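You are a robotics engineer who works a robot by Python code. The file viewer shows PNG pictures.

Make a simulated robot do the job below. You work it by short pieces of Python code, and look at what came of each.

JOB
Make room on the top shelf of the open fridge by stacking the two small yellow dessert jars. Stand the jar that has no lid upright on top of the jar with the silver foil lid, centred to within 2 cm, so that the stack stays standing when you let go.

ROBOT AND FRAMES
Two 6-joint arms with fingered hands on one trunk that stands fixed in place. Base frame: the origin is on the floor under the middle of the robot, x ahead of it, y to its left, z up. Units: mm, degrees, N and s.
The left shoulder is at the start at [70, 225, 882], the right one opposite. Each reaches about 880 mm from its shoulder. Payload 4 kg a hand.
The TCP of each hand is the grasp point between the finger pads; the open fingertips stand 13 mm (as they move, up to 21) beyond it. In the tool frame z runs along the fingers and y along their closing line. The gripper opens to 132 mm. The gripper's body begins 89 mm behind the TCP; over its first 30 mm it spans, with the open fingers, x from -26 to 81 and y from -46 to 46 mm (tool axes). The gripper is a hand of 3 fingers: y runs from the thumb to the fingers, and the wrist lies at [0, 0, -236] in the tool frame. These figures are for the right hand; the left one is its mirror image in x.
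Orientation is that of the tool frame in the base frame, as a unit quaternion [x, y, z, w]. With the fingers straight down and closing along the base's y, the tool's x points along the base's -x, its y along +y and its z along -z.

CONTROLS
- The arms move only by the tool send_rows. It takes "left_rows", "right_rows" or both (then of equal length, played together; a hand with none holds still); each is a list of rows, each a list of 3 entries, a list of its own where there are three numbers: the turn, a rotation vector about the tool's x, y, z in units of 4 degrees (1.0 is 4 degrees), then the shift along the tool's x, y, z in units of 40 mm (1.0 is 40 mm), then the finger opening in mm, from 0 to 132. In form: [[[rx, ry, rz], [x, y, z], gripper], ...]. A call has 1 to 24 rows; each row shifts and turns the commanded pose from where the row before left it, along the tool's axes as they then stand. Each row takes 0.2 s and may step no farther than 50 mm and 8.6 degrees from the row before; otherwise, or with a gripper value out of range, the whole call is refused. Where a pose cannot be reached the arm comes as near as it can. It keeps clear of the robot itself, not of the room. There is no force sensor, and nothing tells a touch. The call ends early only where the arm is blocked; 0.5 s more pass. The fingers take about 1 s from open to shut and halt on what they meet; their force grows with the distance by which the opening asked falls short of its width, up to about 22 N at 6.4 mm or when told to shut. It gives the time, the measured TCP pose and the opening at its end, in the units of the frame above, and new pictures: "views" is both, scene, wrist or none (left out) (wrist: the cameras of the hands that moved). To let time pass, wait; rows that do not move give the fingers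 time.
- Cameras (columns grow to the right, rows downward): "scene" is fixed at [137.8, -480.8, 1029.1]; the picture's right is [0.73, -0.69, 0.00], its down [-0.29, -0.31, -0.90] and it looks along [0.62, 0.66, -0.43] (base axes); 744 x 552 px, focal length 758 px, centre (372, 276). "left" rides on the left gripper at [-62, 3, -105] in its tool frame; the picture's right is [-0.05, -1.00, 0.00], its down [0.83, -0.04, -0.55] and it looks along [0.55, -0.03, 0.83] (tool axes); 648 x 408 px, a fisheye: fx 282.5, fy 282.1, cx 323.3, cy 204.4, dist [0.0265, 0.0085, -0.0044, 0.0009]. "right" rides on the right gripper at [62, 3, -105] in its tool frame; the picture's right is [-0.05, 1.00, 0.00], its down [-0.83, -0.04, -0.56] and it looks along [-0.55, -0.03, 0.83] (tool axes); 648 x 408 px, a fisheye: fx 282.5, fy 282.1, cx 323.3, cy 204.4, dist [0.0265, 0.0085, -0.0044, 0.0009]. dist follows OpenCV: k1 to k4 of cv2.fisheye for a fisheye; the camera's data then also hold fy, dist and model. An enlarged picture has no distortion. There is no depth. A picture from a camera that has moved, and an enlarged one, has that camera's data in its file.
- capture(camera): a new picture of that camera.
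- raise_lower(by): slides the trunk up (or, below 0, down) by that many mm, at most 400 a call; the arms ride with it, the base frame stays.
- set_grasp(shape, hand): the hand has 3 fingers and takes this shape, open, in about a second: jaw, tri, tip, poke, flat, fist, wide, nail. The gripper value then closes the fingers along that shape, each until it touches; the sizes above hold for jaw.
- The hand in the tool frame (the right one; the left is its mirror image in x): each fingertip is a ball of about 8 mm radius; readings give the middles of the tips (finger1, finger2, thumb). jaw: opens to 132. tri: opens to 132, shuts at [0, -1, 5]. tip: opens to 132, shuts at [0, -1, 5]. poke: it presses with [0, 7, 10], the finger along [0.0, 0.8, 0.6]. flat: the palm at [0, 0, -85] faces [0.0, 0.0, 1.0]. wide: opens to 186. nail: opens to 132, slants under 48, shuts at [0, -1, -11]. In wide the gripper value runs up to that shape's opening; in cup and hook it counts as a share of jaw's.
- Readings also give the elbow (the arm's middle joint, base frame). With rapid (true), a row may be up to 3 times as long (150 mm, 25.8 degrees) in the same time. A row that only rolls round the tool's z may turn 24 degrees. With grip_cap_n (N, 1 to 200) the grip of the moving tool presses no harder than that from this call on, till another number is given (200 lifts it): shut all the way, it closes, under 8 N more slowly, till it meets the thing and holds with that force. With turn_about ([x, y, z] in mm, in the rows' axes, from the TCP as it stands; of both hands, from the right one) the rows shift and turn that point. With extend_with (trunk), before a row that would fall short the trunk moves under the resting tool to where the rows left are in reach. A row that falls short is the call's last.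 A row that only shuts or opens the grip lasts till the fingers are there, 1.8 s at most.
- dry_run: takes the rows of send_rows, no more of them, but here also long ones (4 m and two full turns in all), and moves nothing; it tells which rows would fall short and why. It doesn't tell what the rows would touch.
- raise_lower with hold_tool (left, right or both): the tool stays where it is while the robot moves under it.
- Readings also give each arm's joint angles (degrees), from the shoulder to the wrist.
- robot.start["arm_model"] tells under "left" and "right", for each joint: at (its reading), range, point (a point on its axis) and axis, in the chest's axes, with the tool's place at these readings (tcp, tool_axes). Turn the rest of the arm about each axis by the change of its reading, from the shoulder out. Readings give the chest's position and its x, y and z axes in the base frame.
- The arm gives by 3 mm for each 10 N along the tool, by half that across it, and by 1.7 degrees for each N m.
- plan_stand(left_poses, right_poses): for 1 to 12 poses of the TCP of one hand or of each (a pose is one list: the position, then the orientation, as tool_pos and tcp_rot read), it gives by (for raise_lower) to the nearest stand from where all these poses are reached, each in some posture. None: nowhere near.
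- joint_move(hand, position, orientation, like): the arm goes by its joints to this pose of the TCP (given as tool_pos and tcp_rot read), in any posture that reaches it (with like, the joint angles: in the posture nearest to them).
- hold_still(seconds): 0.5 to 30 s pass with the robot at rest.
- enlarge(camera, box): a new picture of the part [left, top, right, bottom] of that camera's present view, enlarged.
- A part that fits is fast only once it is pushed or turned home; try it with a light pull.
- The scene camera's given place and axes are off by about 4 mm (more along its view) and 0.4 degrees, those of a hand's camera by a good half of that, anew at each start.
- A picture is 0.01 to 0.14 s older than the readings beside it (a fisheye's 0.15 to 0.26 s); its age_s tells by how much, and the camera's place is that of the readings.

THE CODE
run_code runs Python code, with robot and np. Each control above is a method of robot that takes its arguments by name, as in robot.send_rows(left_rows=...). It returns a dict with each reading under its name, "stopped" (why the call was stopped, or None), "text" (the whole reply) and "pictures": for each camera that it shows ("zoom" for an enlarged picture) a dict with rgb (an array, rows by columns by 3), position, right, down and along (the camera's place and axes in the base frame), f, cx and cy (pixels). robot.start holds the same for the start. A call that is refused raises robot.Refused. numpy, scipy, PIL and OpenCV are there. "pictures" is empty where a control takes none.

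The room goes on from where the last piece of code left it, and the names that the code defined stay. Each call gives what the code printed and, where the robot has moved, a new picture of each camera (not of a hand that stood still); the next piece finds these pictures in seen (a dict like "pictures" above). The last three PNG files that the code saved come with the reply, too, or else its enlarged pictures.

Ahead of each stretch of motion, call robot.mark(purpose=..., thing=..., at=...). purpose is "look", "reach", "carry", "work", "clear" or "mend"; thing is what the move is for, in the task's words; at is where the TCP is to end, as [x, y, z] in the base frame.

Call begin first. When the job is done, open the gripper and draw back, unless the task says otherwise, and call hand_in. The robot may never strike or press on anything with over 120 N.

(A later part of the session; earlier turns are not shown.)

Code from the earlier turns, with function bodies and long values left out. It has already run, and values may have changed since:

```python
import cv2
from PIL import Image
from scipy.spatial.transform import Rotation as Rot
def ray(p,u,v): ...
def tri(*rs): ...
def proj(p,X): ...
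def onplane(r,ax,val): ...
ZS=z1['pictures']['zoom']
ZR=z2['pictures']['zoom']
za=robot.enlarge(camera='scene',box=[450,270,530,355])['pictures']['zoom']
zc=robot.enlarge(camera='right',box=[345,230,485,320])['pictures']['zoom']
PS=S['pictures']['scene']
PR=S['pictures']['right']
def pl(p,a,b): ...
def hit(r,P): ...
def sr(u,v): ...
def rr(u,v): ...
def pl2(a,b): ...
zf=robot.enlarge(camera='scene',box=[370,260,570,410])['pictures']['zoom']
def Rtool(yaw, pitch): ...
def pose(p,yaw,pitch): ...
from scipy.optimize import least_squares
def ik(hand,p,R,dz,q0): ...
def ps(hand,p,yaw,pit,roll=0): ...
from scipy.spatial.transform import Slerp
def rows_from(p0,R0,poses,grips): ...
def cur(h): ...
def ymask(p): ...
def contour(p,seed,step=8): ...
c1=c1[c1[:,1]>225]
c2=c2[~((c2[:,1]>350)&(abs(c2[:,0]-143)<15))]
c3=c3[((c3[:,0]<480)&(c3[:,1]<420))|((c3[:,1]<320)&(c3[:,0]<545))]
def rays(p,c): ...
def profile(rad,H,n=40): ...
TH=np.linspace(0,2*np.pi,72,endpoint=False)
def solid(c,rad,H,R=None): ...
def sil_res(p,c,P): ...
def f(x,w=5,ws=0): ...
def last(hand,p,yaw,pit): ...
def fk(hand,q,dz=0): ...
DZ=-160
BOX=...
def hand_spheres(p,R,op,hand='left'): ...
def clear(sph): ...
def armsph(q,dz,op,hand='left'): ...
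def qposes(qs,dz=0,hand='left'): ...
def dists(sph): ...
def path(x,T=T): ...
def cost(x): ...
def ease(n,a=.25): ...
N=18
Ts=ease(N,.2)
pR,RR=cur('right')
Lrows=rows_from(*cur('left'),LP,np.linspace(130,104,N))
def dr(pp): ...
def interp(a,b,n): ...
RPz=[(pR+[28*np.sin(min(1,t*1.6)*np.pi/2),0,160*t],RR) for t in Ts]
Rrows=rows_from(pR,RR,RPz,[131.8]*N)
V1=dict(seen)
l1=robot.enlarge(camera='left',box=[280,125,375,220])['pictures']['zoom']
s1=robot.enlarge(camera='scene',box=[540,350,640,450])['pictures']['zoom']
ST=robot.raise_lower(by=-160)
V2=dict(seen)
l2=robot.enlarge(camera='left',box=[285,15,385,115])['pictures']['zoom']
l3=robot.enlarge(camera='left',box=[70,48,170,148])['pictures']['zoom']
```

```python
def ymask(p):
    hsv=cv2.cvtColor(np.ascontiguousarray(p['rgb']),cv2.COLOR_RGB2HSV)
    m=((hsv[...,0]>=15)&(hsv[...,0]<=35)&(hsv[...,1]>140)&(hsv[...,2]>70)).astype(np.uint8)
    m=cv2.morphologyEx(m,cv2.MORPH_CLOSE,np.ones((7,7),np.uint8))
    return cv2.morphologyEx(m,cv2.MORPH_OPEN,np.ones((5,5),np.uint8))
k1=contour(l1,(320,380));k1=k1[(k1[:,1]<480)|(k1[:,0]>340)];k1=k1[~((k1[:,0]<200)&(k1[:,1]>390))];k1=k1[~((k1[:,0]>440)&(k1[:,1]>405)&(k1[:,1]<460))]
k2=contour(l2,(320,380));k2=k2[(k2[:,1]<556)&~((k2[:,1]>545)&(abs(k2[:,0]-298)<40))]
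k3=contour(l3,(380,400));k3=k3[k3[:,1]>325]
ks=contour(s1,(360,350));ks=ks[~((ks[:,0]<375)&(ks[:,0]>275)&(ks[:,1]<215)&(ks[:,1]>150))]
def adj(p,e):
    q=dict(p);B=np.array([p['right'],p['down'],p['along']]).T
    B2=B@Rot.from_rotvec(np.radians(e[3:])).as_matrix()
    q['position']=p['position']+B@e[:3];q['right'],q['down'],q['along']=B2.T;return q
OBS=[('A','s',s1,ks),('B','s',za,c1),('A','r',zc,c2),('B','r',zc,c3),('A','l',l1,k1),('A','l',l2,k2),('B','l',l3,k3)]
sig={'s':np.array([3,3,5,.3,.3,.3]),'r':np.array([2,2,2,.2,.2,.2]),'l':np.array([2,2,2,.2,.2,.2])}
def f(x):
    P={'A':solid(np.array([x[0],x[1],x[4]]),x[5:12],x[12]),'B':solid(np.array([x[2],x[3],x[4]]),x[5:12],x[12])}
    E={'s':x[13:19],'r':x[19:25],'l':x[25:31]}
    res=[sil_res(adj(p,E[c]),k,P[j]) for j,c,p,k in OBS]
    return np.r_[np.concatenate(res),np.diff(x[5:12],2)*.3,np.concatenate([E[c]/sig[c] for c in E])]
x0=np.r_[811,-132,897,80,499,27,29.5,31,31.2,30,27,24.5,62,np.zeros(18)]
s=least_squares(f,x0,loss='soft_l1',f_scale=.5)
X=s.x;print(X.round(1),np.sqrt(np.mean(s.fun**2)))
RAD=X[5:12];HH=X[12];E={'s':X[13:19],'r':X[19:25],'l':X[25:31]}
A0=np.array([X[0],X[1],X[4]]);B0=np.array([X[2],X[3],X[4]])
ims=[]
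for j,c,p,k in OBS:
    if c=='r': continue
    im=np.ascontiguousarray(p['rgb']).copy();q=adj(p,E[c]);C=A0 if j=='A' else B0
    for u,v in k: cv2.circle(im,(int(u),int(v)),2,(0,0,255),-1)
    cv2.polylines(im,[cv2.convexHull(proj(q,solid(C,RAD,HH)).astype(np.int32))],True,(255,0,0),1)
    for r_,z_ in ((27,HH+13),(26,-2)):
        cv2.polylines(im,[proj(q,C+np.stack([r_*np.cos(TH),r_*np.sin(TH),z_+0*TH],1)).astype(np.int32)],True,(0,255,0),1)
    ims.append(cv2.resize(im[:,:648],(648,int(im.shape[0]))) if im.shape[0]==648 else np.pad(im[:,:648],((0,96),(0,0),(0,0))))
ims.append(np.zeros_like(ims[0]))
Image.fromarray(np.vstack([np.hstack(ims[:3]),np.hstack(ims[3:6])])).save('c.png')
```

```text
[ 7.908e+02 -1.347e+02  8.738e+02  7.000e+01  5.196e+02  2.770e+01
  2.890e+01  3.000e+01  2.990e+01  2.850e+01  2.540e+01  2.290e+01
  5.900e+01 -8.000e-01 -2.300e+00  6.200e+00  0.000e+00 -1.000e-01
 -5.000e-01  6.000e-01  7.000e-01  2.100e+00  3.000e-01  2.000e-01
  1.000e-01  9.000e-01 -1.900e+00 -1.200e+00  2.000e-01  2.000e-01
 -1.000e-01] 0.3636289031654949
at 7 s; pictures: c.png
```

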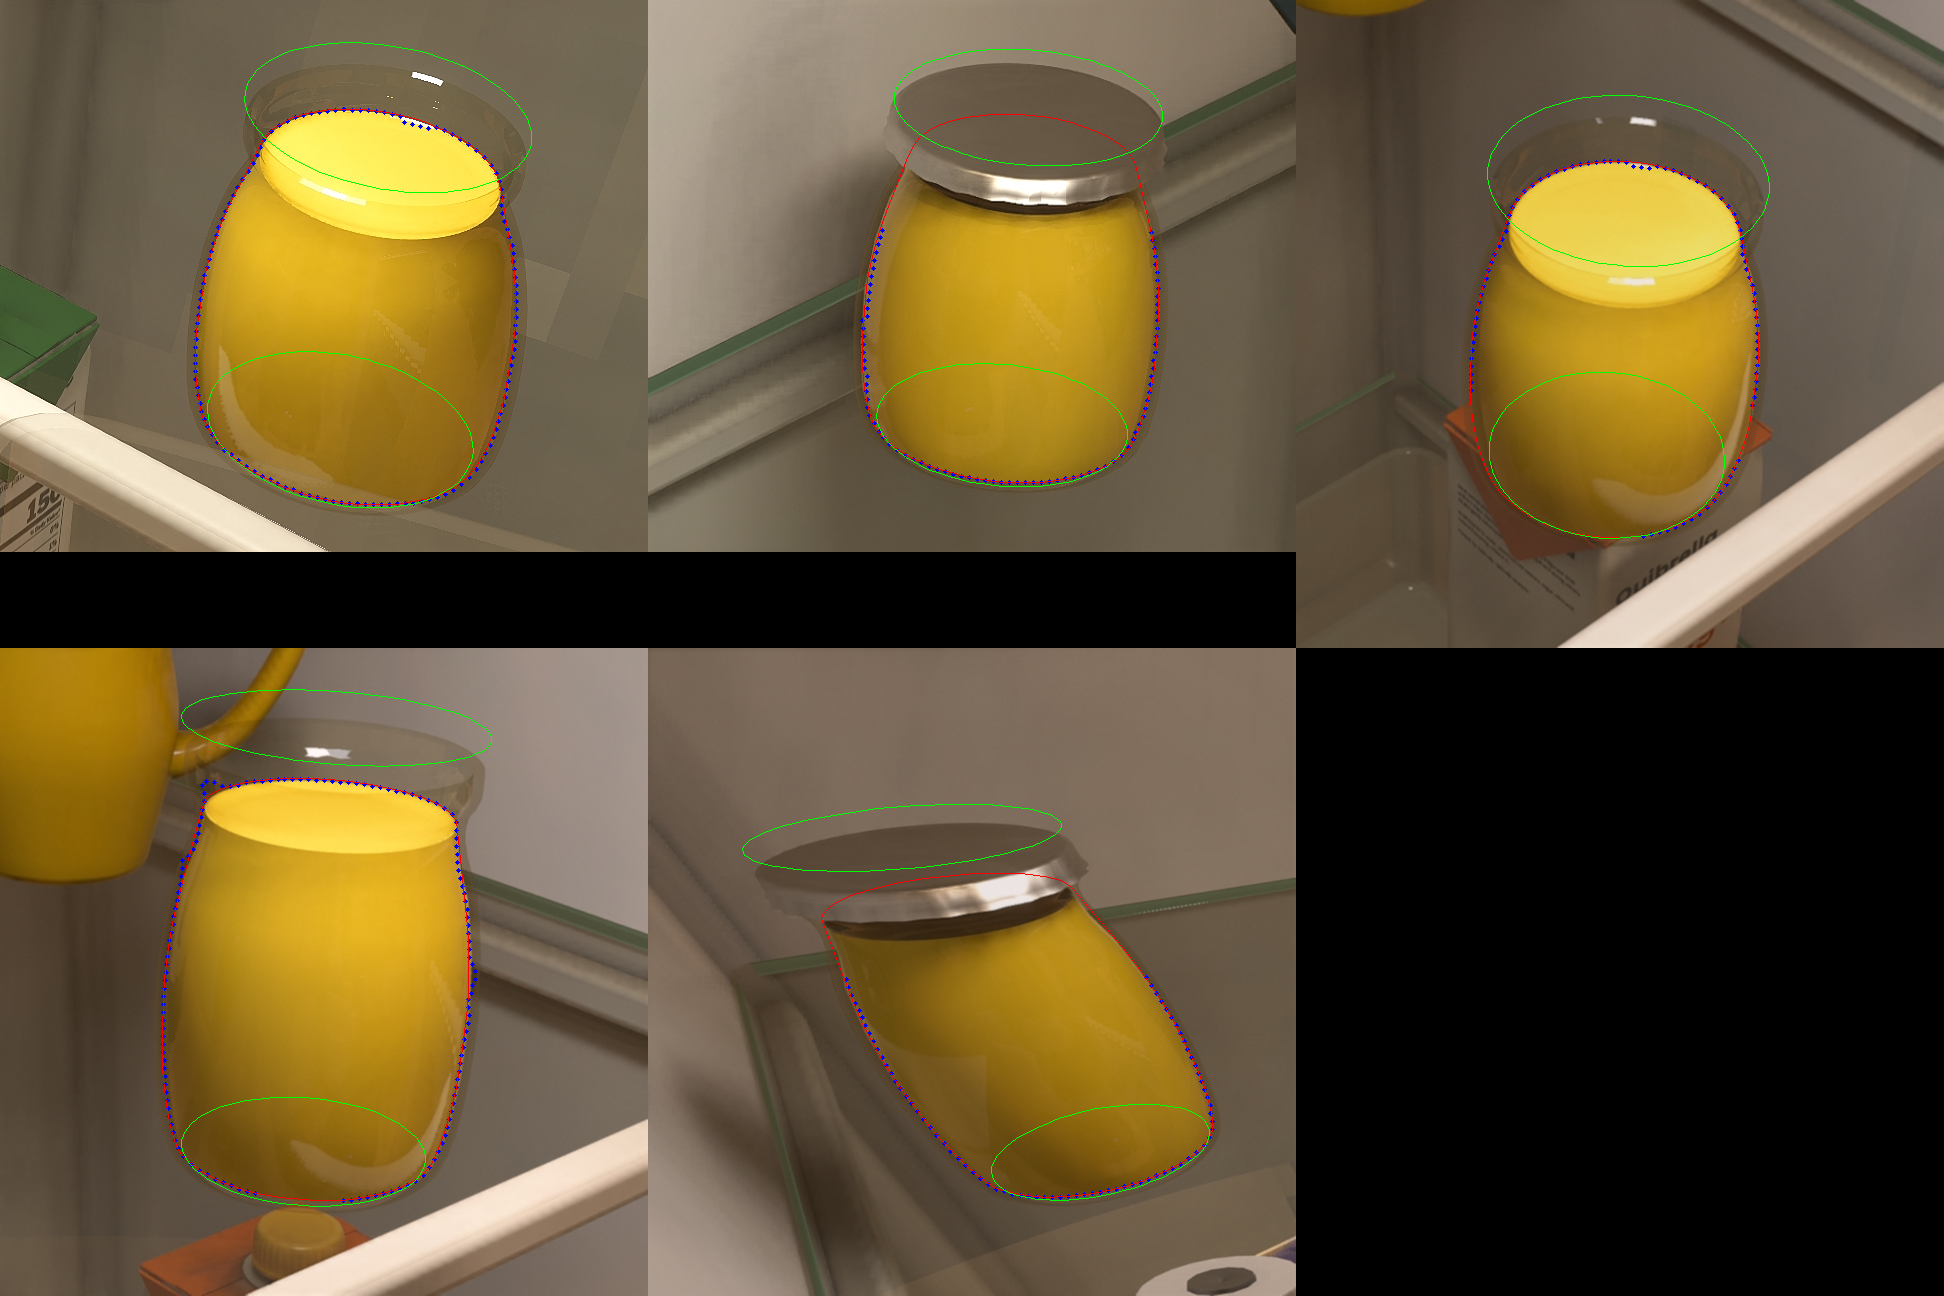

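```python
np.set_printoptions(suppress=True)
print('fill raw',tri(ray(l1,329,234),ray(l2,331,168),ray(s1,380,175),ray(zc,143,324)))
print('fill left only',tri(ray(l1,329,234),ray(l2,331,168)),'left+scene',tri(ray(l1,329,234),ray(l2,331,168),ray(s1,380,175)))
aS=lambda p:adj(p,E['s']);aL=lambda p:adj(p,E['l']);aR=lambda p:adj(p,E['r'])
print('fill adj',tri(ray(aL(l1),329,234),ray(aL(l2),331,168),ray(aS(s1),380,175),ray(aR(zc),143,324)))
print('lid adj',tri(ray(aS(za),381,121),ray(aL(l3),268,209)),'raw',tri(ray(za,381,121),ray(l3,268,209)))
# front bar: upper outline in the two left views
Pa=pl(aL(l1),(268,646),(646,385));
for uv in [(252,646),(646,473)]: print('bar top/back',hit(ray(aL(l2),*uv),Pa))
print('bar right end',tri(ray(aL(V1['left']),413,159),ray(aL(V2['left']),438,78),ray(aR(V2['right']),281,238)))
print('milk cap',tri(ray(aS(ZS),278,379),ray(aR(ZR),388,210),ray(aL(V1['left']),227,245)))
for z in (515,517,520):
    print(z,'wall line',onplane(ray(aS(zf),88,326),2,z),onplane(ray(aS(zf),355,196),2,z),onplane(ray(aS(zf),615,68),2,z),onplane(ray(aL(l3),166,645),2,z),onplane(ray(aL(l3),92,335),2,z))
print('opening corner',tri(ray(aS(PS),318,146),ray(aR(PR),611.7,307)))
```

```text
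fill raw (array([ 795.3, -136.3,  572.6]), [2.4, 1.1, 2.1, 3.8])
fill left only (array([ 790.2, -131.7,  575. ]), [0.3, 0.3]) left+scene (array([ 794.4, -136.5,  571.7]), [1.5, 1.8, 0.9])
fill adj (array([ 790.9, -134.9,  578. ]), [0.3, 0.1, 0.2, 0.2])
lid adj (array([876.4,  71.4, 587. ]), [0.1, 0.1]) raw (array([882.5,  72.4, 581.9]), [1.8, 1.8])
bar top/back [758.5 -89.5 513.8]
bar top/back [ 758.2 -214.7  514.4]
bar right end (array([ 752.9, -318.1,  510. ]), [1.0, 1.7, 1.1])
milk cap (array([848.8,  13. , 455.1]), [1.6, 1.1, 1.5])
515 wall line [757.4 134.7 515. ] [904.5 134.8 515. ] [1077.2  135.6  515. ] [849.7 136.5 515. ] [1076.4  134.3  515. ]
517 wall line [755.  132.4 517. ] [901.5 132.4 517. ] [1073.5  133.3  517. ] [845.8 135.6 517. ] [1069.1  133.4  517. ]
520 wall line [751.4 128.8 520. ] [897.1 128.8 520. ] [1068.1  129.7  520. ] [839.9 134.3 520. ] [1058.   132.2  520. ]
opening corner (array([674. , 178.3, 794. ]), [1.3, 1.3])
at 7 s; pictures: none, as the robot has not moved
```

```python
print('corner',onplane(ray(aS(PS),318,146),1,137))
BOX.update({'fr_left':([642,135,0],[1200,180,860]),'cab':([603,178,0],[1200,800,860]),'fr_top':([642,-380,801],[1200,190,860]),'shelf':([744,-330,503],[1100,136,518]),'thermo':([648,-310,740],[850,-125,805])})
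LO=np.array([b[0] for b in BOX.values()],float);HI=np.array([b[1] for b in BOX.values()],float)
RG=Rtool(-46,10)
G=np.array([792.5,-135.5,548.])+RG.apply([0,0,4])*[1,1,0]
PRE=G-RG.apply([0,0,65])
def lin(a,b,ts):
    sl=Slerp([0,1],Rot.concatenate([a[1],b[1]]))
    return [(a[0]+(b[0]-a[0])*t,sl(min(1,t))) for t in ts]
pp=lin(cur('left'),(PRE,RG),ease(8))
qq=np.array(ST['left_joint angles'])
for p,R in pp+[(G,RG)]:
    qq,e=ik('left',p,R.as_matrix(),DZ,qq);print(p.round(),qq.round(),round(e,1),clear(armsph(qq,DZ,103)))
d=robot.dry_run(left_rows=rows_from(*cur('left'),pp+[(G,RG)],[103]*9));print(d['text'])
if d['text'].startswith('every row'):
    robot.mark(purpose='reach',thing='the jar that has no lid',at=[float(v) for v in G])
    ST=robot.send_rows(left_rows=rows_from(*cur('left'),pp,[104]*8));print(ST['text'])
```

```text
corner [640.3 137.  810.1]
[652.  14. 560.] [131. -12.   0. 109. -40.  64. 110.] 0.0 (28, 'fr_left')
[665.  -0. 560.] [130. -14.   0. 105. -39.  63. 111.] 0.0 (31, 'fr_left')
[682. -19. 560.] [128. -16.   0. 100. -38.  62. 114.] 0.0 (23, 'shelf')
[699. -37. 560.] [125. -18.   0.  94. -37.  59. 115.] 0.0 (17, 'shelf')
[716. -55. 560.] [123. -19.   0.  89. -37.  57. 117.] 0.0 (17, 'shelf')
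[734. -74. 559.] [120. -20.   0.  82. -37.  54. 119.] 0.0 (17, 'shelf')
[746. -88. 559.] [118. -20.   0.  77. -38.  52. 120.] 0.0 (17, 'shelf')
[751. -92. 559.] [117. -20.   0.  75. -38.  51. 121.] 0.0 (17, 'shelf')
[ 795. -138.  548.] [105. -21.   0.  52. -44.  39. 127.] 0.0 (5, 'shelf')
every row is in reach
left fingertips at the last pose, as now bent (base frame): [[845.0, -102.0, 558.0], [842.0, -99.0, 534.0], [757.0, -184.0, 546.0]]
t: 9.5
left_tool_pos: [753.2, -92.3, 559.1]
left_tcp_rot: [0.3, 0.707, -0.249, 0.59]
left_opening: 102.9
left_shape: jaw
left_fingertips: [[-12.4, 60.4, 5.6], [11.4, 60.0, 5.6], [0.3, -60.1, 5.2]]
left_joint angles: [117.2, -20.5, 0.0, 75.8, -37.7, 50.7, 120.6]
left_elbow: [355.3, 112.3, 833.7]
right_tool_pos: [478.1, -223.8, 824.8]
right_tcp_rot: [-0.001, 1.0, 0.001, -0.012]
right_opening: 131.8
right_shape: jaw
right_fingertips: [[13.2, 74.4, 5.4], [-12.5, 73.6, 4.8], [0.4, -75.2, 4.3]]
right_joint angles: [171.9, -0.3, 0.0, 81.4, 0.3, -90.8, -90.0]
right_elbow: [145.2, -225.1, 1038.5]
left joints allow a turn about the tool's z of: [290.0, -50.0]
trunk travel left (down, up): [-255.0, 585.0]
chest position: [13.4, -0.2, 722.9]
chest axes: [[0.9998, 0.0, -0.0192], [0.0, 1.0, 0.0], [0.0192, 0.0, 0.9998]]
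at 9 s; pictures: scene, left
```

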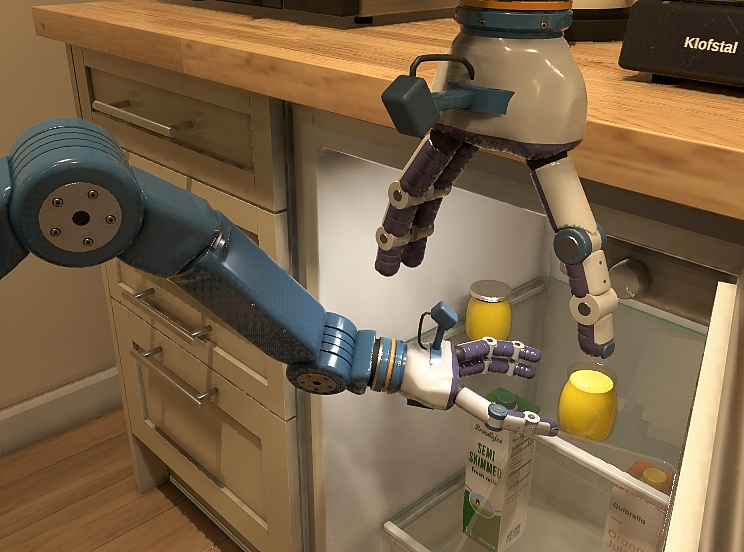

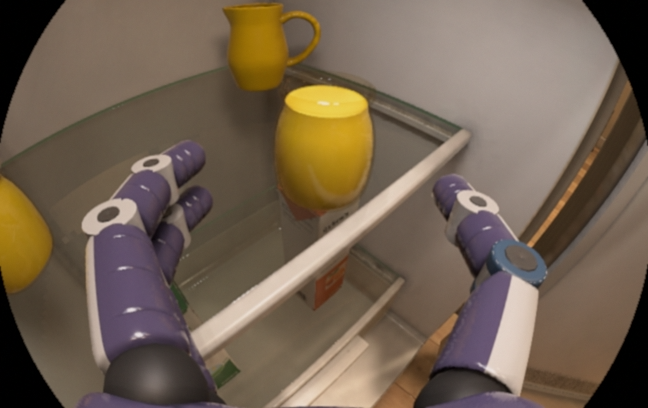

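```python
V3=dict(seen);ST3=ST
l4=robot.enlarge(camera='left',box=[250,65,400,215])['pictures']['zoom']
s2=robot.enlarge(camera='scene',box=[380,290,630,475])['pictures']['zoom']
k4=contour(l4,(320,380));k4=k4[k4[:,1]<560]
OBS.append(('A','l',l4,k4))
s=least_squares(f,X,loss='soft_l1',f_scale=.5)
X=s.x;print(X.round(1),np.sqrt(np.mean(s.fun**2)))
RAD=X[5:12];HH=X[12];E={'s':X[13:19],'r':X[19:25],'l':X[25:31]}
A0=np.array([X[0],X[1],X[4]]);B0=np.array([X[2],X[3],X[4]])
im=np.ascontiguousarray(l4['rgb']).copy()
for u,v in k4: cv2.circle(im,(int(u),int(v)),2,(0,0,255),-1)
cv2.polylines(im,[cv2.convexHull(proj(aL(l4),solid(A0,RAD,HH)).astype(np.int32))],True,(255,0,0),1)
Image.fromarray(im).save('a.png')
p,R=cur('left');tp=p+R.apply(ST['left_fingertips'])
im=np.ascontiguousarray(s2['rgb']).copy()
for t in tp:
    u,v=proj(aS(s2),t)[0];cv2.circle(im,(int(u),int(v)),int(8*s2['f']/((t-s2['position'])@s2['along'])),(0,255,0),1)
Image.fromarray(im).save('b.png')
im=cv2.resize(np.ascontiguousarray(V3['left']['rgb']),None,fx=2,fy=2,interpolation=cv2.INTER_CUBIC)
for t in tp:
    u,v=proj(aL(V3['left']),t)[0]*2+.5;cv2.circle(im,(int(u),int(v)),int(2*8*282/np.linalg.norm(t-V3['left']['position'])),(0,255,0),1)
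Image.fromarray(im).save('c.png')
```

```text
[ 791.6 -134.   873.2   71.2  518.9   27.8   28.9   30.    29.9   28.5
   25.4   22.9   58.9    0.9   -0.9    5.7    0.    -0.3   -0.7    0.3
   -0.6    2.9    0.1    0.3   -0.2    3.3   -2.5   -0.6    0.1   -0.2
   -0.5] 0.3725495129808491
at 9 s; pictures: a.png, b.png, c.png
```

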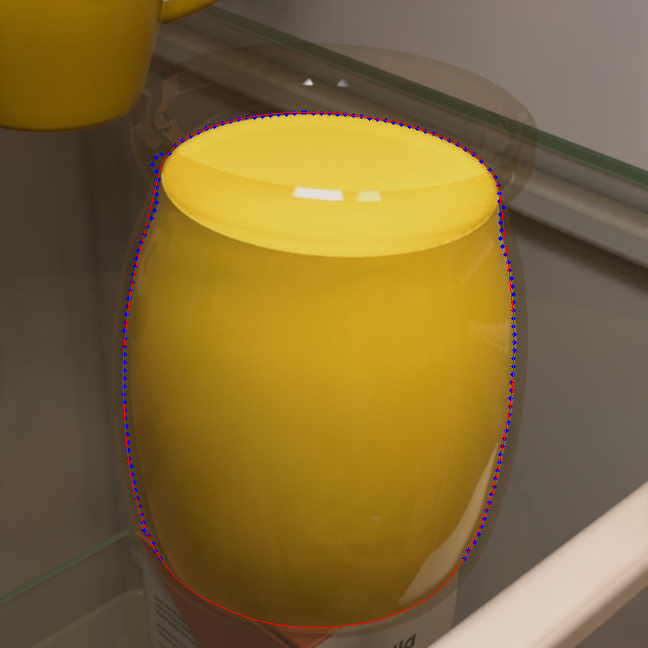

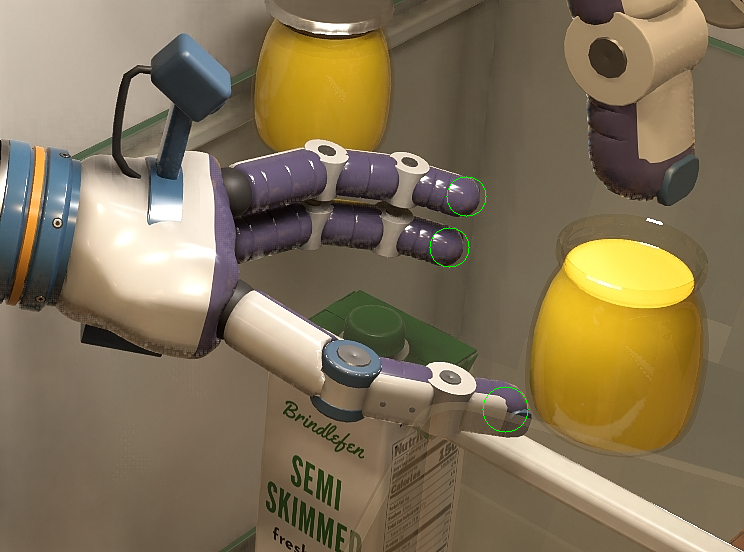

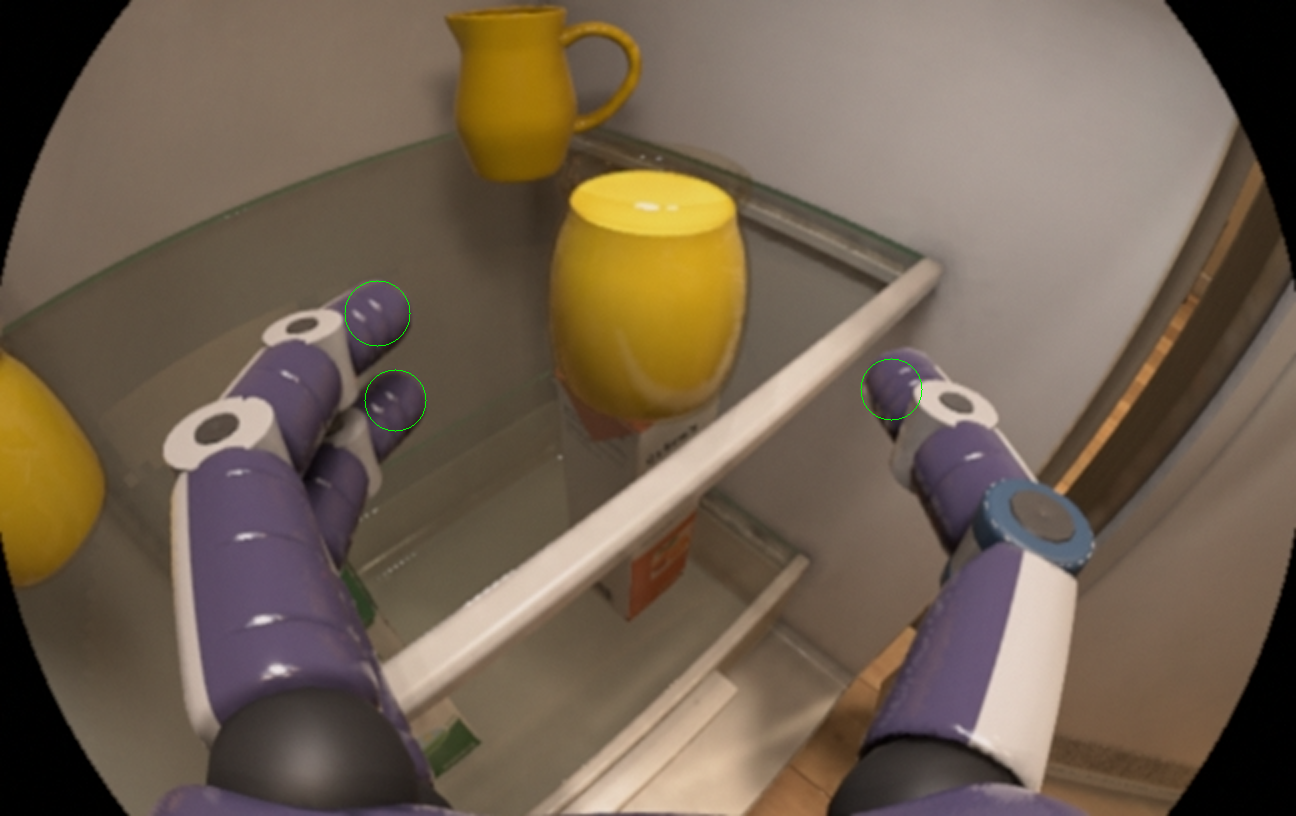

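```python
G=np.array([A0[0],A0[1],548.5])+RG.apply([0,0,1])*[1,1,0]
pp=lin(cur('left'),(G,RG),ease(6,.35))
rows=rows_from(*cur('left'),pp,[104,104,100,96,92,88])+[[[0,0,0],[0,0,0],88.],[[0,0,0],[0,0,0],0.]]
d=robot.dry_run(left_rows=rows);print(d['text'])
if d['text'].startswith('every row'):
    robot.mark(purpose='reach',thing='the jar that has no lid',at=[float(v) for v in G])
    ST=robot.send_rows(left_rows=rows,grip_cap_n=16);print(ST['text'])
    s3=robot.enlarge(camera='scene',box=[480,330,650,460])['pictures']['zoom']
    l5=robot.enlarge(camera='left',box=[200,70,450,320])['pictures']['zoom']
```

```text
every row is in reach
left fingertips at the last pose, as now bent (base frame): [[839.0, -99.0, 559.0], [837.0, -96.0, 535.0], [751.0, -181.0, 548.0]]
t: 13.8
left_tool_pos: [791.7, -135.7, 547.5]
left_tcp_rot: [0.299, 0.705, -0.256, 0.59]
left_opening: 54.7
left_shape: jaw
left_fingertips: [[-12.4, 29.6, 4.5], [12.4, 32.9, 5.0], [-0.5, -40.3, 4.0]]
left_joint angles: [106.7, -21.4, 0.0, 55.4, -42.6, 40.8, 126.7]
left_elbow: [368.1, 105.1, 781.0]
right_tool_pos: [478.1, -223.8, 824.7]
right_tcp_rot: [-0.001, 1.0, 0.001, -0.012]
right_opening: 131.8
right_shape: jaw
right_fingertips: [[13.2, 74.4, 5.4], [-12.5, 73.6, 4.8], [0.4, -75.2, 4.3]]
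right_joint angles: [171.9, -0.3, 0.0, 81.4, 0.3, -90.8, -90.0]
right_elbow: [145.2, -225.1, 1038.5]
left joints allow a turn about the tool's z of: [300.0, -40.0]
trunk travel left (down, up): [-255.0, 585.0]
chest position: [13.4, -0.2, 722.9]
chest axes: [[0.9998, 0.0, -0.019], [0.0, 1.0, 0.0001], [0.019, -0.0001, 0.9998]]
at 14 s; pictures: scene, left, 149_zoom.png, 150_zoom.png
```

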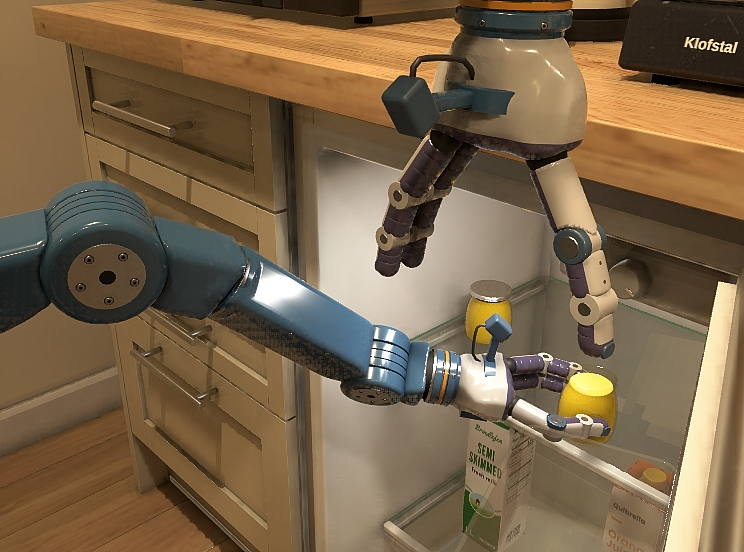

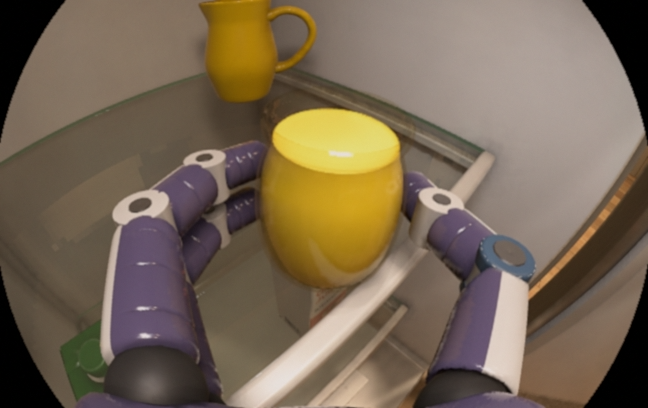

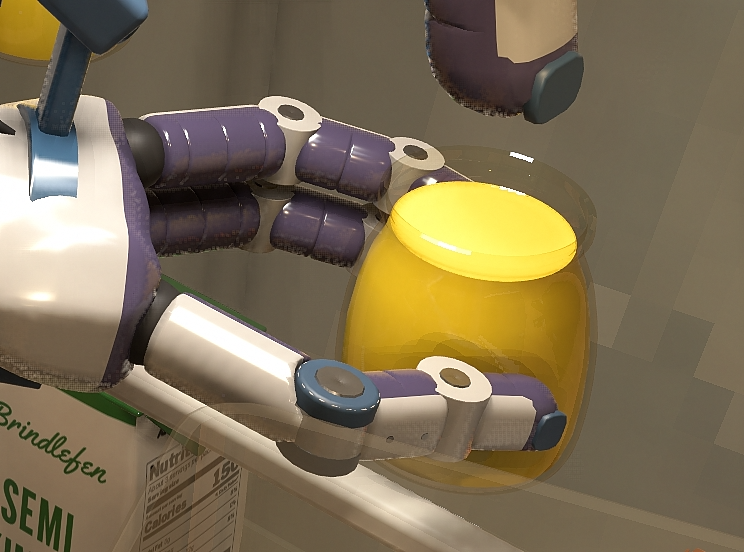

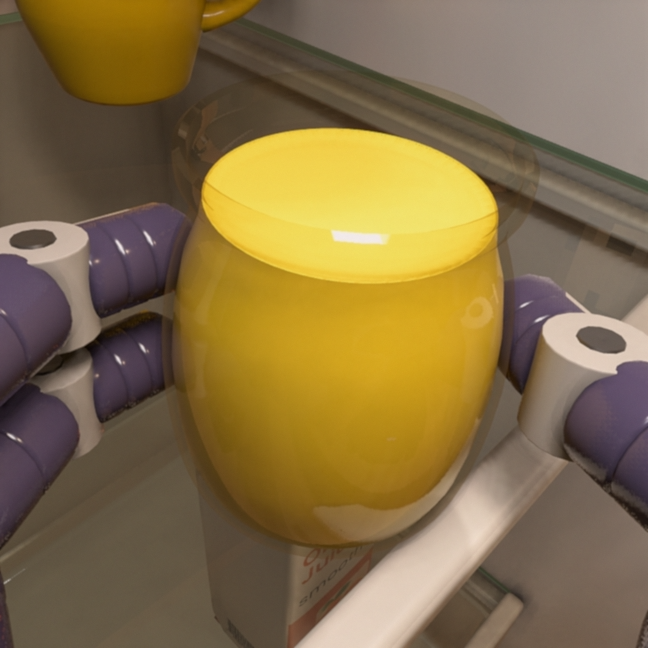

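```python
ST4=ST
k5=contour(l5,(330,350));k5=k5[~((k5[:,0]>395)&(k5[:,1]>455))]
k6=contour(s3,(480,320));k6=k6[(k6[:,1]<340)|((k6[:,0]>565)&(k6[:,1]<420))]
def fitjar(obs,x0,tw=0.0):
    def g(x):
        P=solid(x[:3],RAD,HH,Rot.from_rotvec(np.radians([x[3],x[4],0])))
        return np.r_[np.concatenate([sil_res(p,k,P) for p,k in obs]),x[3:]*tw]
    s=least_squares(g,x0,loss='soft_l1',f_scale=.3)
    return s.x,np.sqrt(np.mean(s.fun**2))
def show(obs,x,name):
    ims=[]
    for p,k in obs:
        im=np.ascontiguousarray(p['rgb']).copy();Rj=Rot.from_rotvec(np.radians([x[3],x[4],0]))
        for u,v in k: cv2.circle(im,(int(u),int(v)),2,(0,0,255),-1)
        cv2.polylines(im,[cv2.convexHull(proj(p,solid(x[:3],RAD,HH,Rj)).astype(np.int32))],True,(255,0,0),1)
        for r_,z_ in ((RAD[-1],HH),(27,HH+9.5),(26,-3.5)):
            cv2.polylines(im,[proj(p,x[:3]+Rj.apply(np.stack([r_*np.cos(TH),r_*np.sin(TH),z_+0*TH],1))).astype(np.int32)],True,(0,255,0),1)
        ims.append(np.pad(im,((0,648-im.shape[0]),(0,0),(0,0))))
    Image.fromarray(np.hstack(ims)).save(name)
obs=[(aL(l5),k5),(aS(s3),k6)]
x,e=fitjar(obs,np.r_[A0,0,0]);print(x.round(1),e)
print('left only',[np.round(v,1) for v in fitjar(obs[:1],np.r_[A0,0,0])])
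print('before',[np.round(v,1) for v in fitjar([(aL(l4),k4),(aS(s1),ks)],np.r_[A0,0,0])])
p,R=cur('left');print('in tool',R.inv().apply(x[:3]+[0,0,29]-p).round(1))
XJ=x;show(obs,x,'a.png')
```

```text
[ 786.7 -138.3  519.6   -1.6   -1.2] 1.0092998227178565
left only [array([ 786.7, -138.1,  519.4,    0.5,    0.3]), np.float64(1.1)]
before [array([ 791.5, -134.1,  518.9,   -0.3,    0.2]), np.float64(0.2)]
in tool [-0.8 -5.4 -1.7]
at 14 s; pictures: a.png
```

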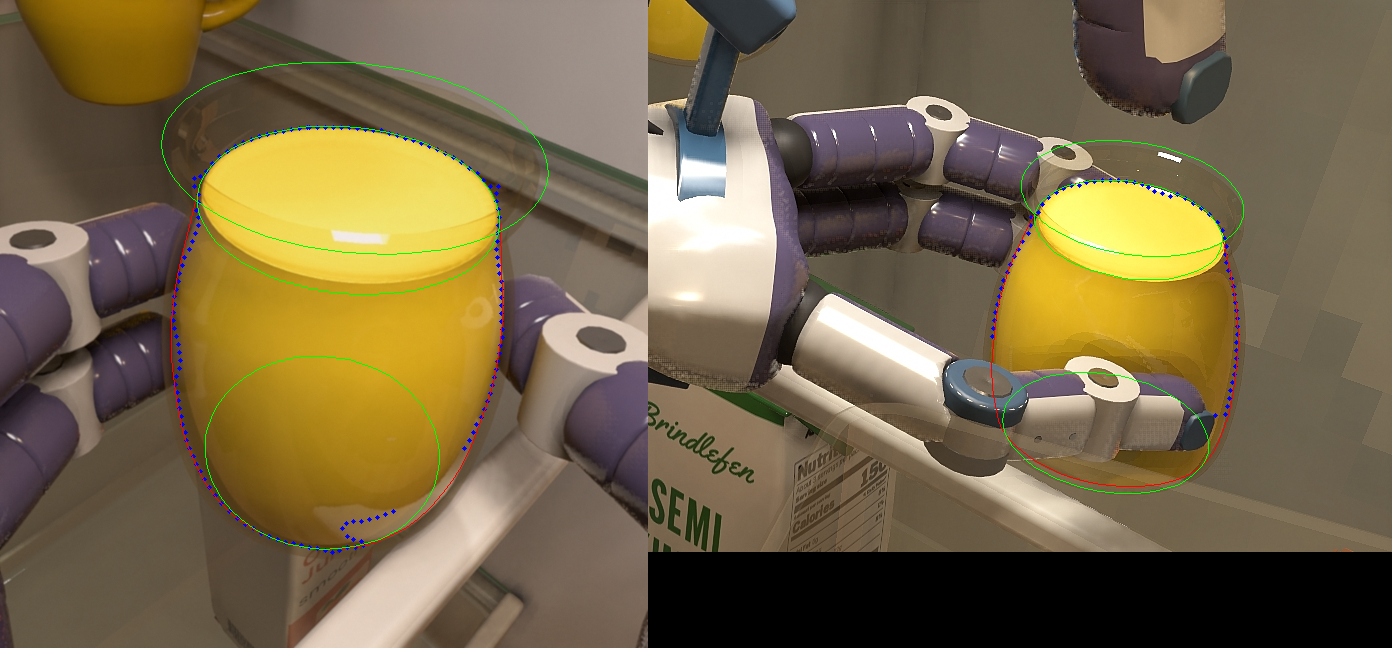

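```python
V4=dict(seen)
p,R=cur('left')
for a,b in (((141,205),(290,112)),((204,157),(415,151)),((510,250),(338,382)),((440,198),(453,377))):
    X_,e=tri(ray(aL(V4['left']),*a),ray(aS(s3),*b));print('held',R.inv().apply(X_-p).round(1),e)
p3=np.array(ST3['left_tool_pos']);R3=Rot.from_quat(ST3['left_tcp_rot'])
for a,b in (((108,214),(327,150)),((151,162),(408,162))):
    X_,e=tri(ray(aL(V3['left']),*a),ray(aS(s2),*b));print('open 103',R3.inv().apply(X_-p3).round(1),e)
print('lid adj',tri(ray(aS(za),381,121),ray(aL(l3),268,209)),B0)
for z in (515.4,):
    print(z,'wall line',onplane(ray(aS(zf),88,326),2,z),onplane(ray(aS(zf),355,196),2,z),onplane(ray(aS(zf),615,68),2,z),onplane(ray(aL(l3),166,645),2,z),onplane(ray(aL(l3),92,335),2,z))
JT=R.inv().apply(np.array([786.7,-138.2,515.4])-p);print('base in tool',JT.round(1))
R_h=R
def Ryaw(y): return Rot.from_euler('z',y+46.3,degrees=True)*R_h
print((R_h.as_matrix()).round(3))
for yaw in (5,10,14):
    Rr=Ryaw(yaw);tp=np.array([874,71,586.5])-Rr.apply(JT)
    qq,e=ik('left',tp,Rr.as_matrix(),DZ,[110,-18,0,48,50,26,52]);print(yaw,tp.round(1),qq.round(1),e.round(1))
```

```text
held [-23.7  48.  -48.2] [0.2, 0.2]
held [-22.6  41.8 -14.6] [0.1, 0.1]
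held [-13.2 -60.1 -48.8] [1.1, 1.1]
held [-11.7 -46.2 -17.8] [0.8, 0.8]
open 103 [-21.9  58.8 -52.9] [0.2, 0.2]
open 103 [-21.5  62.9 -20. ] [0.3, 0.3]
lid adj (array([875.6,  72.6, 586.5]), [0.1, 0.1]) [873.20204361  71.15076602 518.9368076 ]
515.4 wall line [754.7 133.5 515.4] [902.  134.7 515.4] [1075.1  136.9  515.4] [846.5 137.2 515.4] [1070.6  137.3  515.4]
base in tool [31.9 -5.1  3.9]
[[-0.125  0.724  0.679]
 [ 0.12   0.69  -0.714]
 [-0.985 -0.008 -0.173]]
5 [875.2  76.5 618.6] [114.6 -18.9   0.   57.3  45.6  29.2  60.6] 0.0
10 [874.7  76.5 618.6] [113.  -20.6   0.   53.5  59.   31.8  49.5] 0.0
14 [874.3  76.6 618.6] [111.1 -21.7   0.   49.5  68.5  34.7  41.2] 0.0
at 14 s; pictures: none, as the robot has not moved
```

```python
YP=7.
RP=Ryaw(YP);TGT=np.array([873.5,69.5,586.5])
HOV=TGT+[0,0,13]-RP.apply(JT)
p0,R0=cur('left');w0=p0+R0.apply([0,0,-236]);w1=HOV+RP.apply([0,0,-236])
def sm(t): t=np.clip(t,0,1);return t*t*(3-2*t)
N=20;pp=[]
for t in np.linspace(0,1,N+1)[1:]:
    a=sm((t-.10)/.90);h=sm(t/.62)
    Rr=Ryaw(-46.3+(YP+46.3)*a)
    b=sm((t-.05)/.45)
    w=w0+(w1-w0)*[b,b,h]+np.array([0,7,6])*np.sin(np.pi*sm((t-.03)/.97))
    pp.append((w+Rr.apply([0,0,236]),Rr))
qq=np.array(ST['left_joint angles'])
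for p,R in pp:
    qq,e=ik('left',p,R.as_matrix(),DZ,qq);jb=p+R.apply(JT)
    print(p.round(),qq.round(1),round(e,1),clear(armsph(qq,DZ,50)),'dist to lid jar',round(np.linalg.norm(jb[:2]-B0[:2])),'base z',round(jb[2]))
rows=rows_from(p0,R0,pp,[0]*N)
d=robot.dry_run(left_rows=rows+rows_from(*pp[-1],[(HOV-[0,0,14],RP)],[0]));print(d['text'])
```

```text
[ 792. -136.  549.] [106.1 -21.1   0.   53.9 -43.7  40.2 127.6] 0.0 (6, 'shelf') dist to lid jar 226 base z 517
[ 792. -135.  554.] [106.8 -21.1   0.   54.3 -43.9  40.2 128.1] 0.0 (11, 'shelf') dist to lid jar 226 base z 522
[ 795. -132.  561.] [107.7 -20.9   0.   54.8 -43.9  39.9 128.6] 0.0 (18, 'shelf') dist to lid jar 222 base z 529
[ 800. -125.  570.] [108.9 -20.7   0.   55.4 -43.1  39.  128.7] 0.0 (27, 'shelf') dist to lid jar 214 base z 538
[ 808. -115.  580.] [110.1 -20.4   0.   55.9 -41.5  37.5 128.3] 0.0 (37, 'shelf') dist to lid jar 202 base z 548
[ 817. -103.  591.] [111.4 -20.1   0.   56.3 -39.1  35.6 127.5] 0.0 (35, 'fr_left') dist to lid jar 188 base z 559
[828. -89. 602.] [112.7 -19.8   0.   56.6 -35.9  33.4 125.8] 0.0 (31, 'fr_left') dist to lid jar 171 base z 570
[838. -74. 612.] [113.9 -19.5   0.   56.9 -31.5  30.9 123.2] 0.0 (28, 'fr_left') dist to lid jar 154 base z 580
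[848. -58. 622.] [114.9 -19.3   0.   57.1 -25.7  28.3 119.3] 0.0 (26, 'fr_left') dist to lid jar 136 base z 590
[856. -41. 629.] [115.8 -19.2   0.   57.4 -18.2  26.  113.6] 0.0 (26, 'fr_left') dist to lid jar 118 base z 597
[862. -25. 635.] [116.4 -19.3   0.   57.6  -8.8  24.2 106.2] 0.0 (26, 'fr_left') dist to lid jar 101 base z 602
[868.  -8. 637.] [116.7 -19.3   0.   57.6   1.8  23.1  97.3] 0.0 (26, 'fr_left') dist to lid jar 84 base z 605
[872.   8. 636.] [116.6 -19.4   0.   57.5  12.9  22.9  87.8] 0.0 (27, 'fr_left') dist to lid jar 68 base z 604
[874.  24. 636.] [116.4 -19.5   0.   57.3  23.3  23.4  78.9] 0.0 (28, 'fr_left') dist to lid jar 53 base z 603
[876.  38. 635.] [116.2 -19.6   0.   57.1  32.4  24.5  71.3] 0.0 (29, 'fr_left') dist to lid jar 39 base z 602
[876.  50. 634.] [116.1 -19.7   0.   56.9  39.8  25.8  65.2] 0.0 (30, 'fr_left') dist to lid jar 26 base z 602
[876.  60. 633.] [115.9 -19.8   0.   56.8  45.5  27.1  60.6] 0.0 (24, 'fr_left') dist to lid jar 16 base z 601
[875.  68. 632.] [115.8 -19.8   0.   56.6  49.5  28.2  57.4] 0.0 (18, 'fr_left') dist to lid jar 8 base z 600
[875.  73. 632.] [115.7 -19.9   0.   56.6  51.9  29.   55.6] 0.0 (14, 'fr_left') dist to lid jar 3 base z 600
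[874.  75. 632.] [115.7 -19.9   0.   56.5  52.7  29.3  54.9] 0.0 (12, 'fr_left') dist to lid jar 2 base z 600
every row is in reach
left fingertips at the last pose, as now bent (base frame): [[875.0, 105.0, 630.0], [872.0, 108.0, 606.0], [882.0, 36.0, 619.0]]
at 14 s; pictures: scene
```

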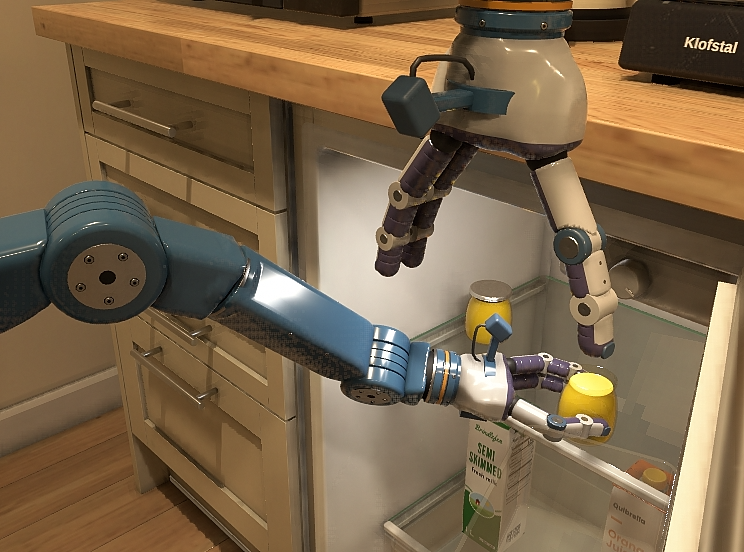

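```python
robot.mark(purpose='carry',thing='the jar that has no lid, onto the jar with the silver foil lid',at=[float(v) for v in HOV-[0,0,13]])
ST=robot.send_rows(left_rows=rows);print(ST['text'])
s4=robot.enlarge(camera='scene',box=[420,215,570,352])['pictures']['zoom']
l6=robot.enlarge(camera='left',box=[190,80,470,360])['pictures']['zoom']
```

```text
t: 18.2
left_tool_pos: [872.6, 75.2, 633.0]
left_tcp_rot: [-0.053, 0.763, 0.041, 0.643]
left_opening: 49.9
left_shape: jaw
left_fingertips: [[-12.7, 24.8, 5.0], [12.5, 32.1, 4.5], [-0.4, -38.8, 3.9]]
left_joint angles: [116.9, -20.5, 0.0, 58.4, 53.4, 30.2, 55.2]
left_elbow: [353.4, 114.3, 832.2]
right_tool_pos: [478.3, -223.8, 824.5]
right_tcp_rot: [0.0, 1.0, 0.0, -0.014]
right_opening: 131.8
right_shape: jaw
right_fingertips: [[13.2, 74.4, 5.4], [-12.5, 73.6, 4.8], [0.4, -75.2, 4.3]]
right_joint angles: [171.9, -0.3, 0.0, 81.4, 0.3, -90.8, -90.0]
right_elbow: [145.2, -225.1, 1038.5]
left joints allow a turn about the tool's z of: [220.0, -120.0]
trunk travel left (down, up): [-255.0, 585.0]
chest position: [13.6, -0.2, 722.9]
chest axes: [[0.9998, 0.0, -0.0194], [0.0, 1.0, 0.0001], [0.0194, -0.0001, 0.9998]]
at 18 s; pictures: scene, left, 155_zoom.png, 156_zoom.png
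```

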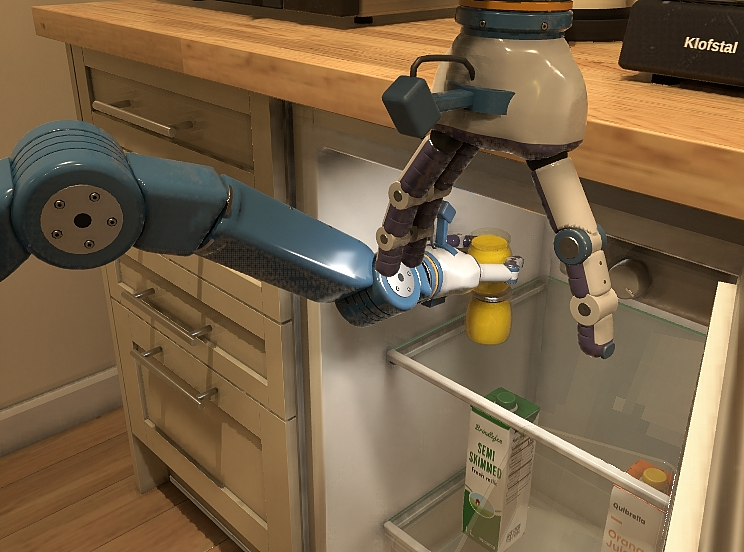

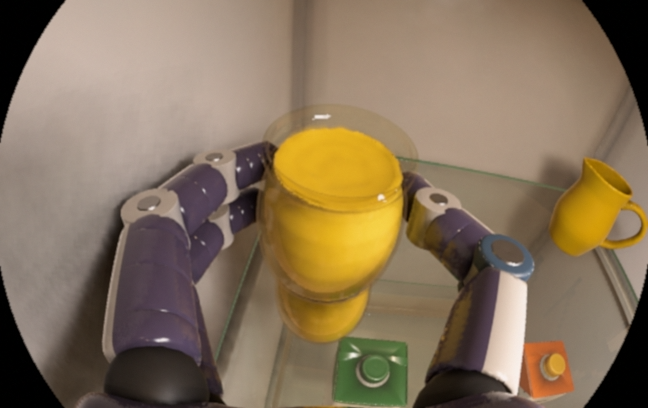

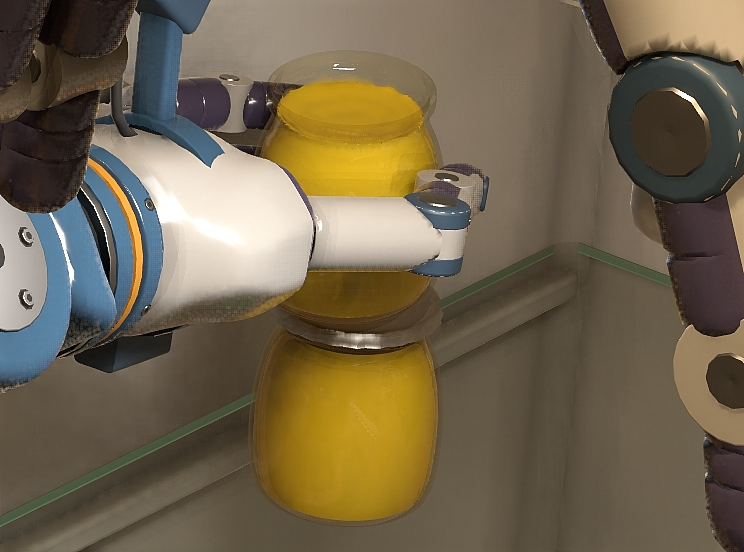

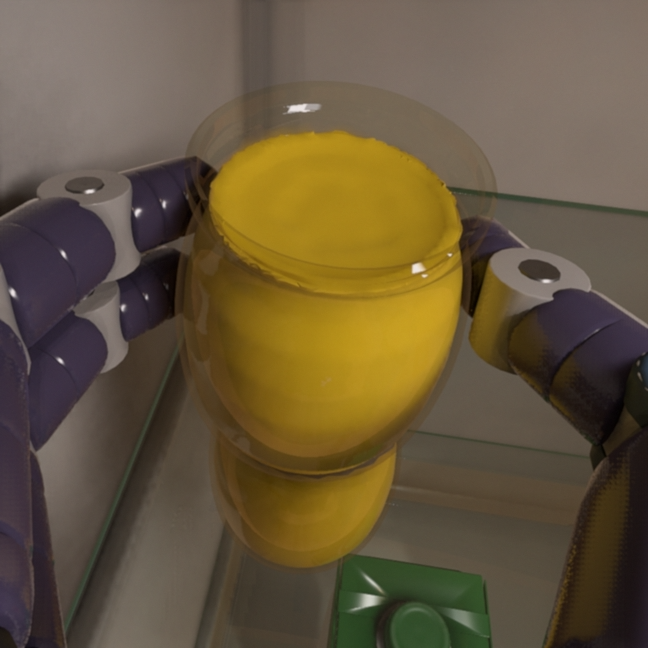

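```python
V5=dict(seen);ST5=ST
s5=robot.enlarge(camera='scene',box=[450,222,532,314])['pictures']['zoom']
s6=robot.enlarge(camera='scene',box=[450,270,530,355])['pictures']['zoom']
l7=robot.enlarge(camera='left',box=[235,95,435,320])['pictures']['zoom']
def up2(p,k=2,g=.75):
    im=(255*(p['rgb']/255.)**g).astype(np.uint8)
    return cv2.resize(im,None,fx=k,fy=k,interpolation=cv2.INTER_CUBIC)
Image.fromarray(up2(s5)).save('a.png');Image.fromarray(up2(l7)).save('b.png');Image.fromarray(np.hstack([s6['rgb'],za['rgb']])).save('c.png')
```

```text
at 18 s; pictures: a.png, b.png, c.png
```

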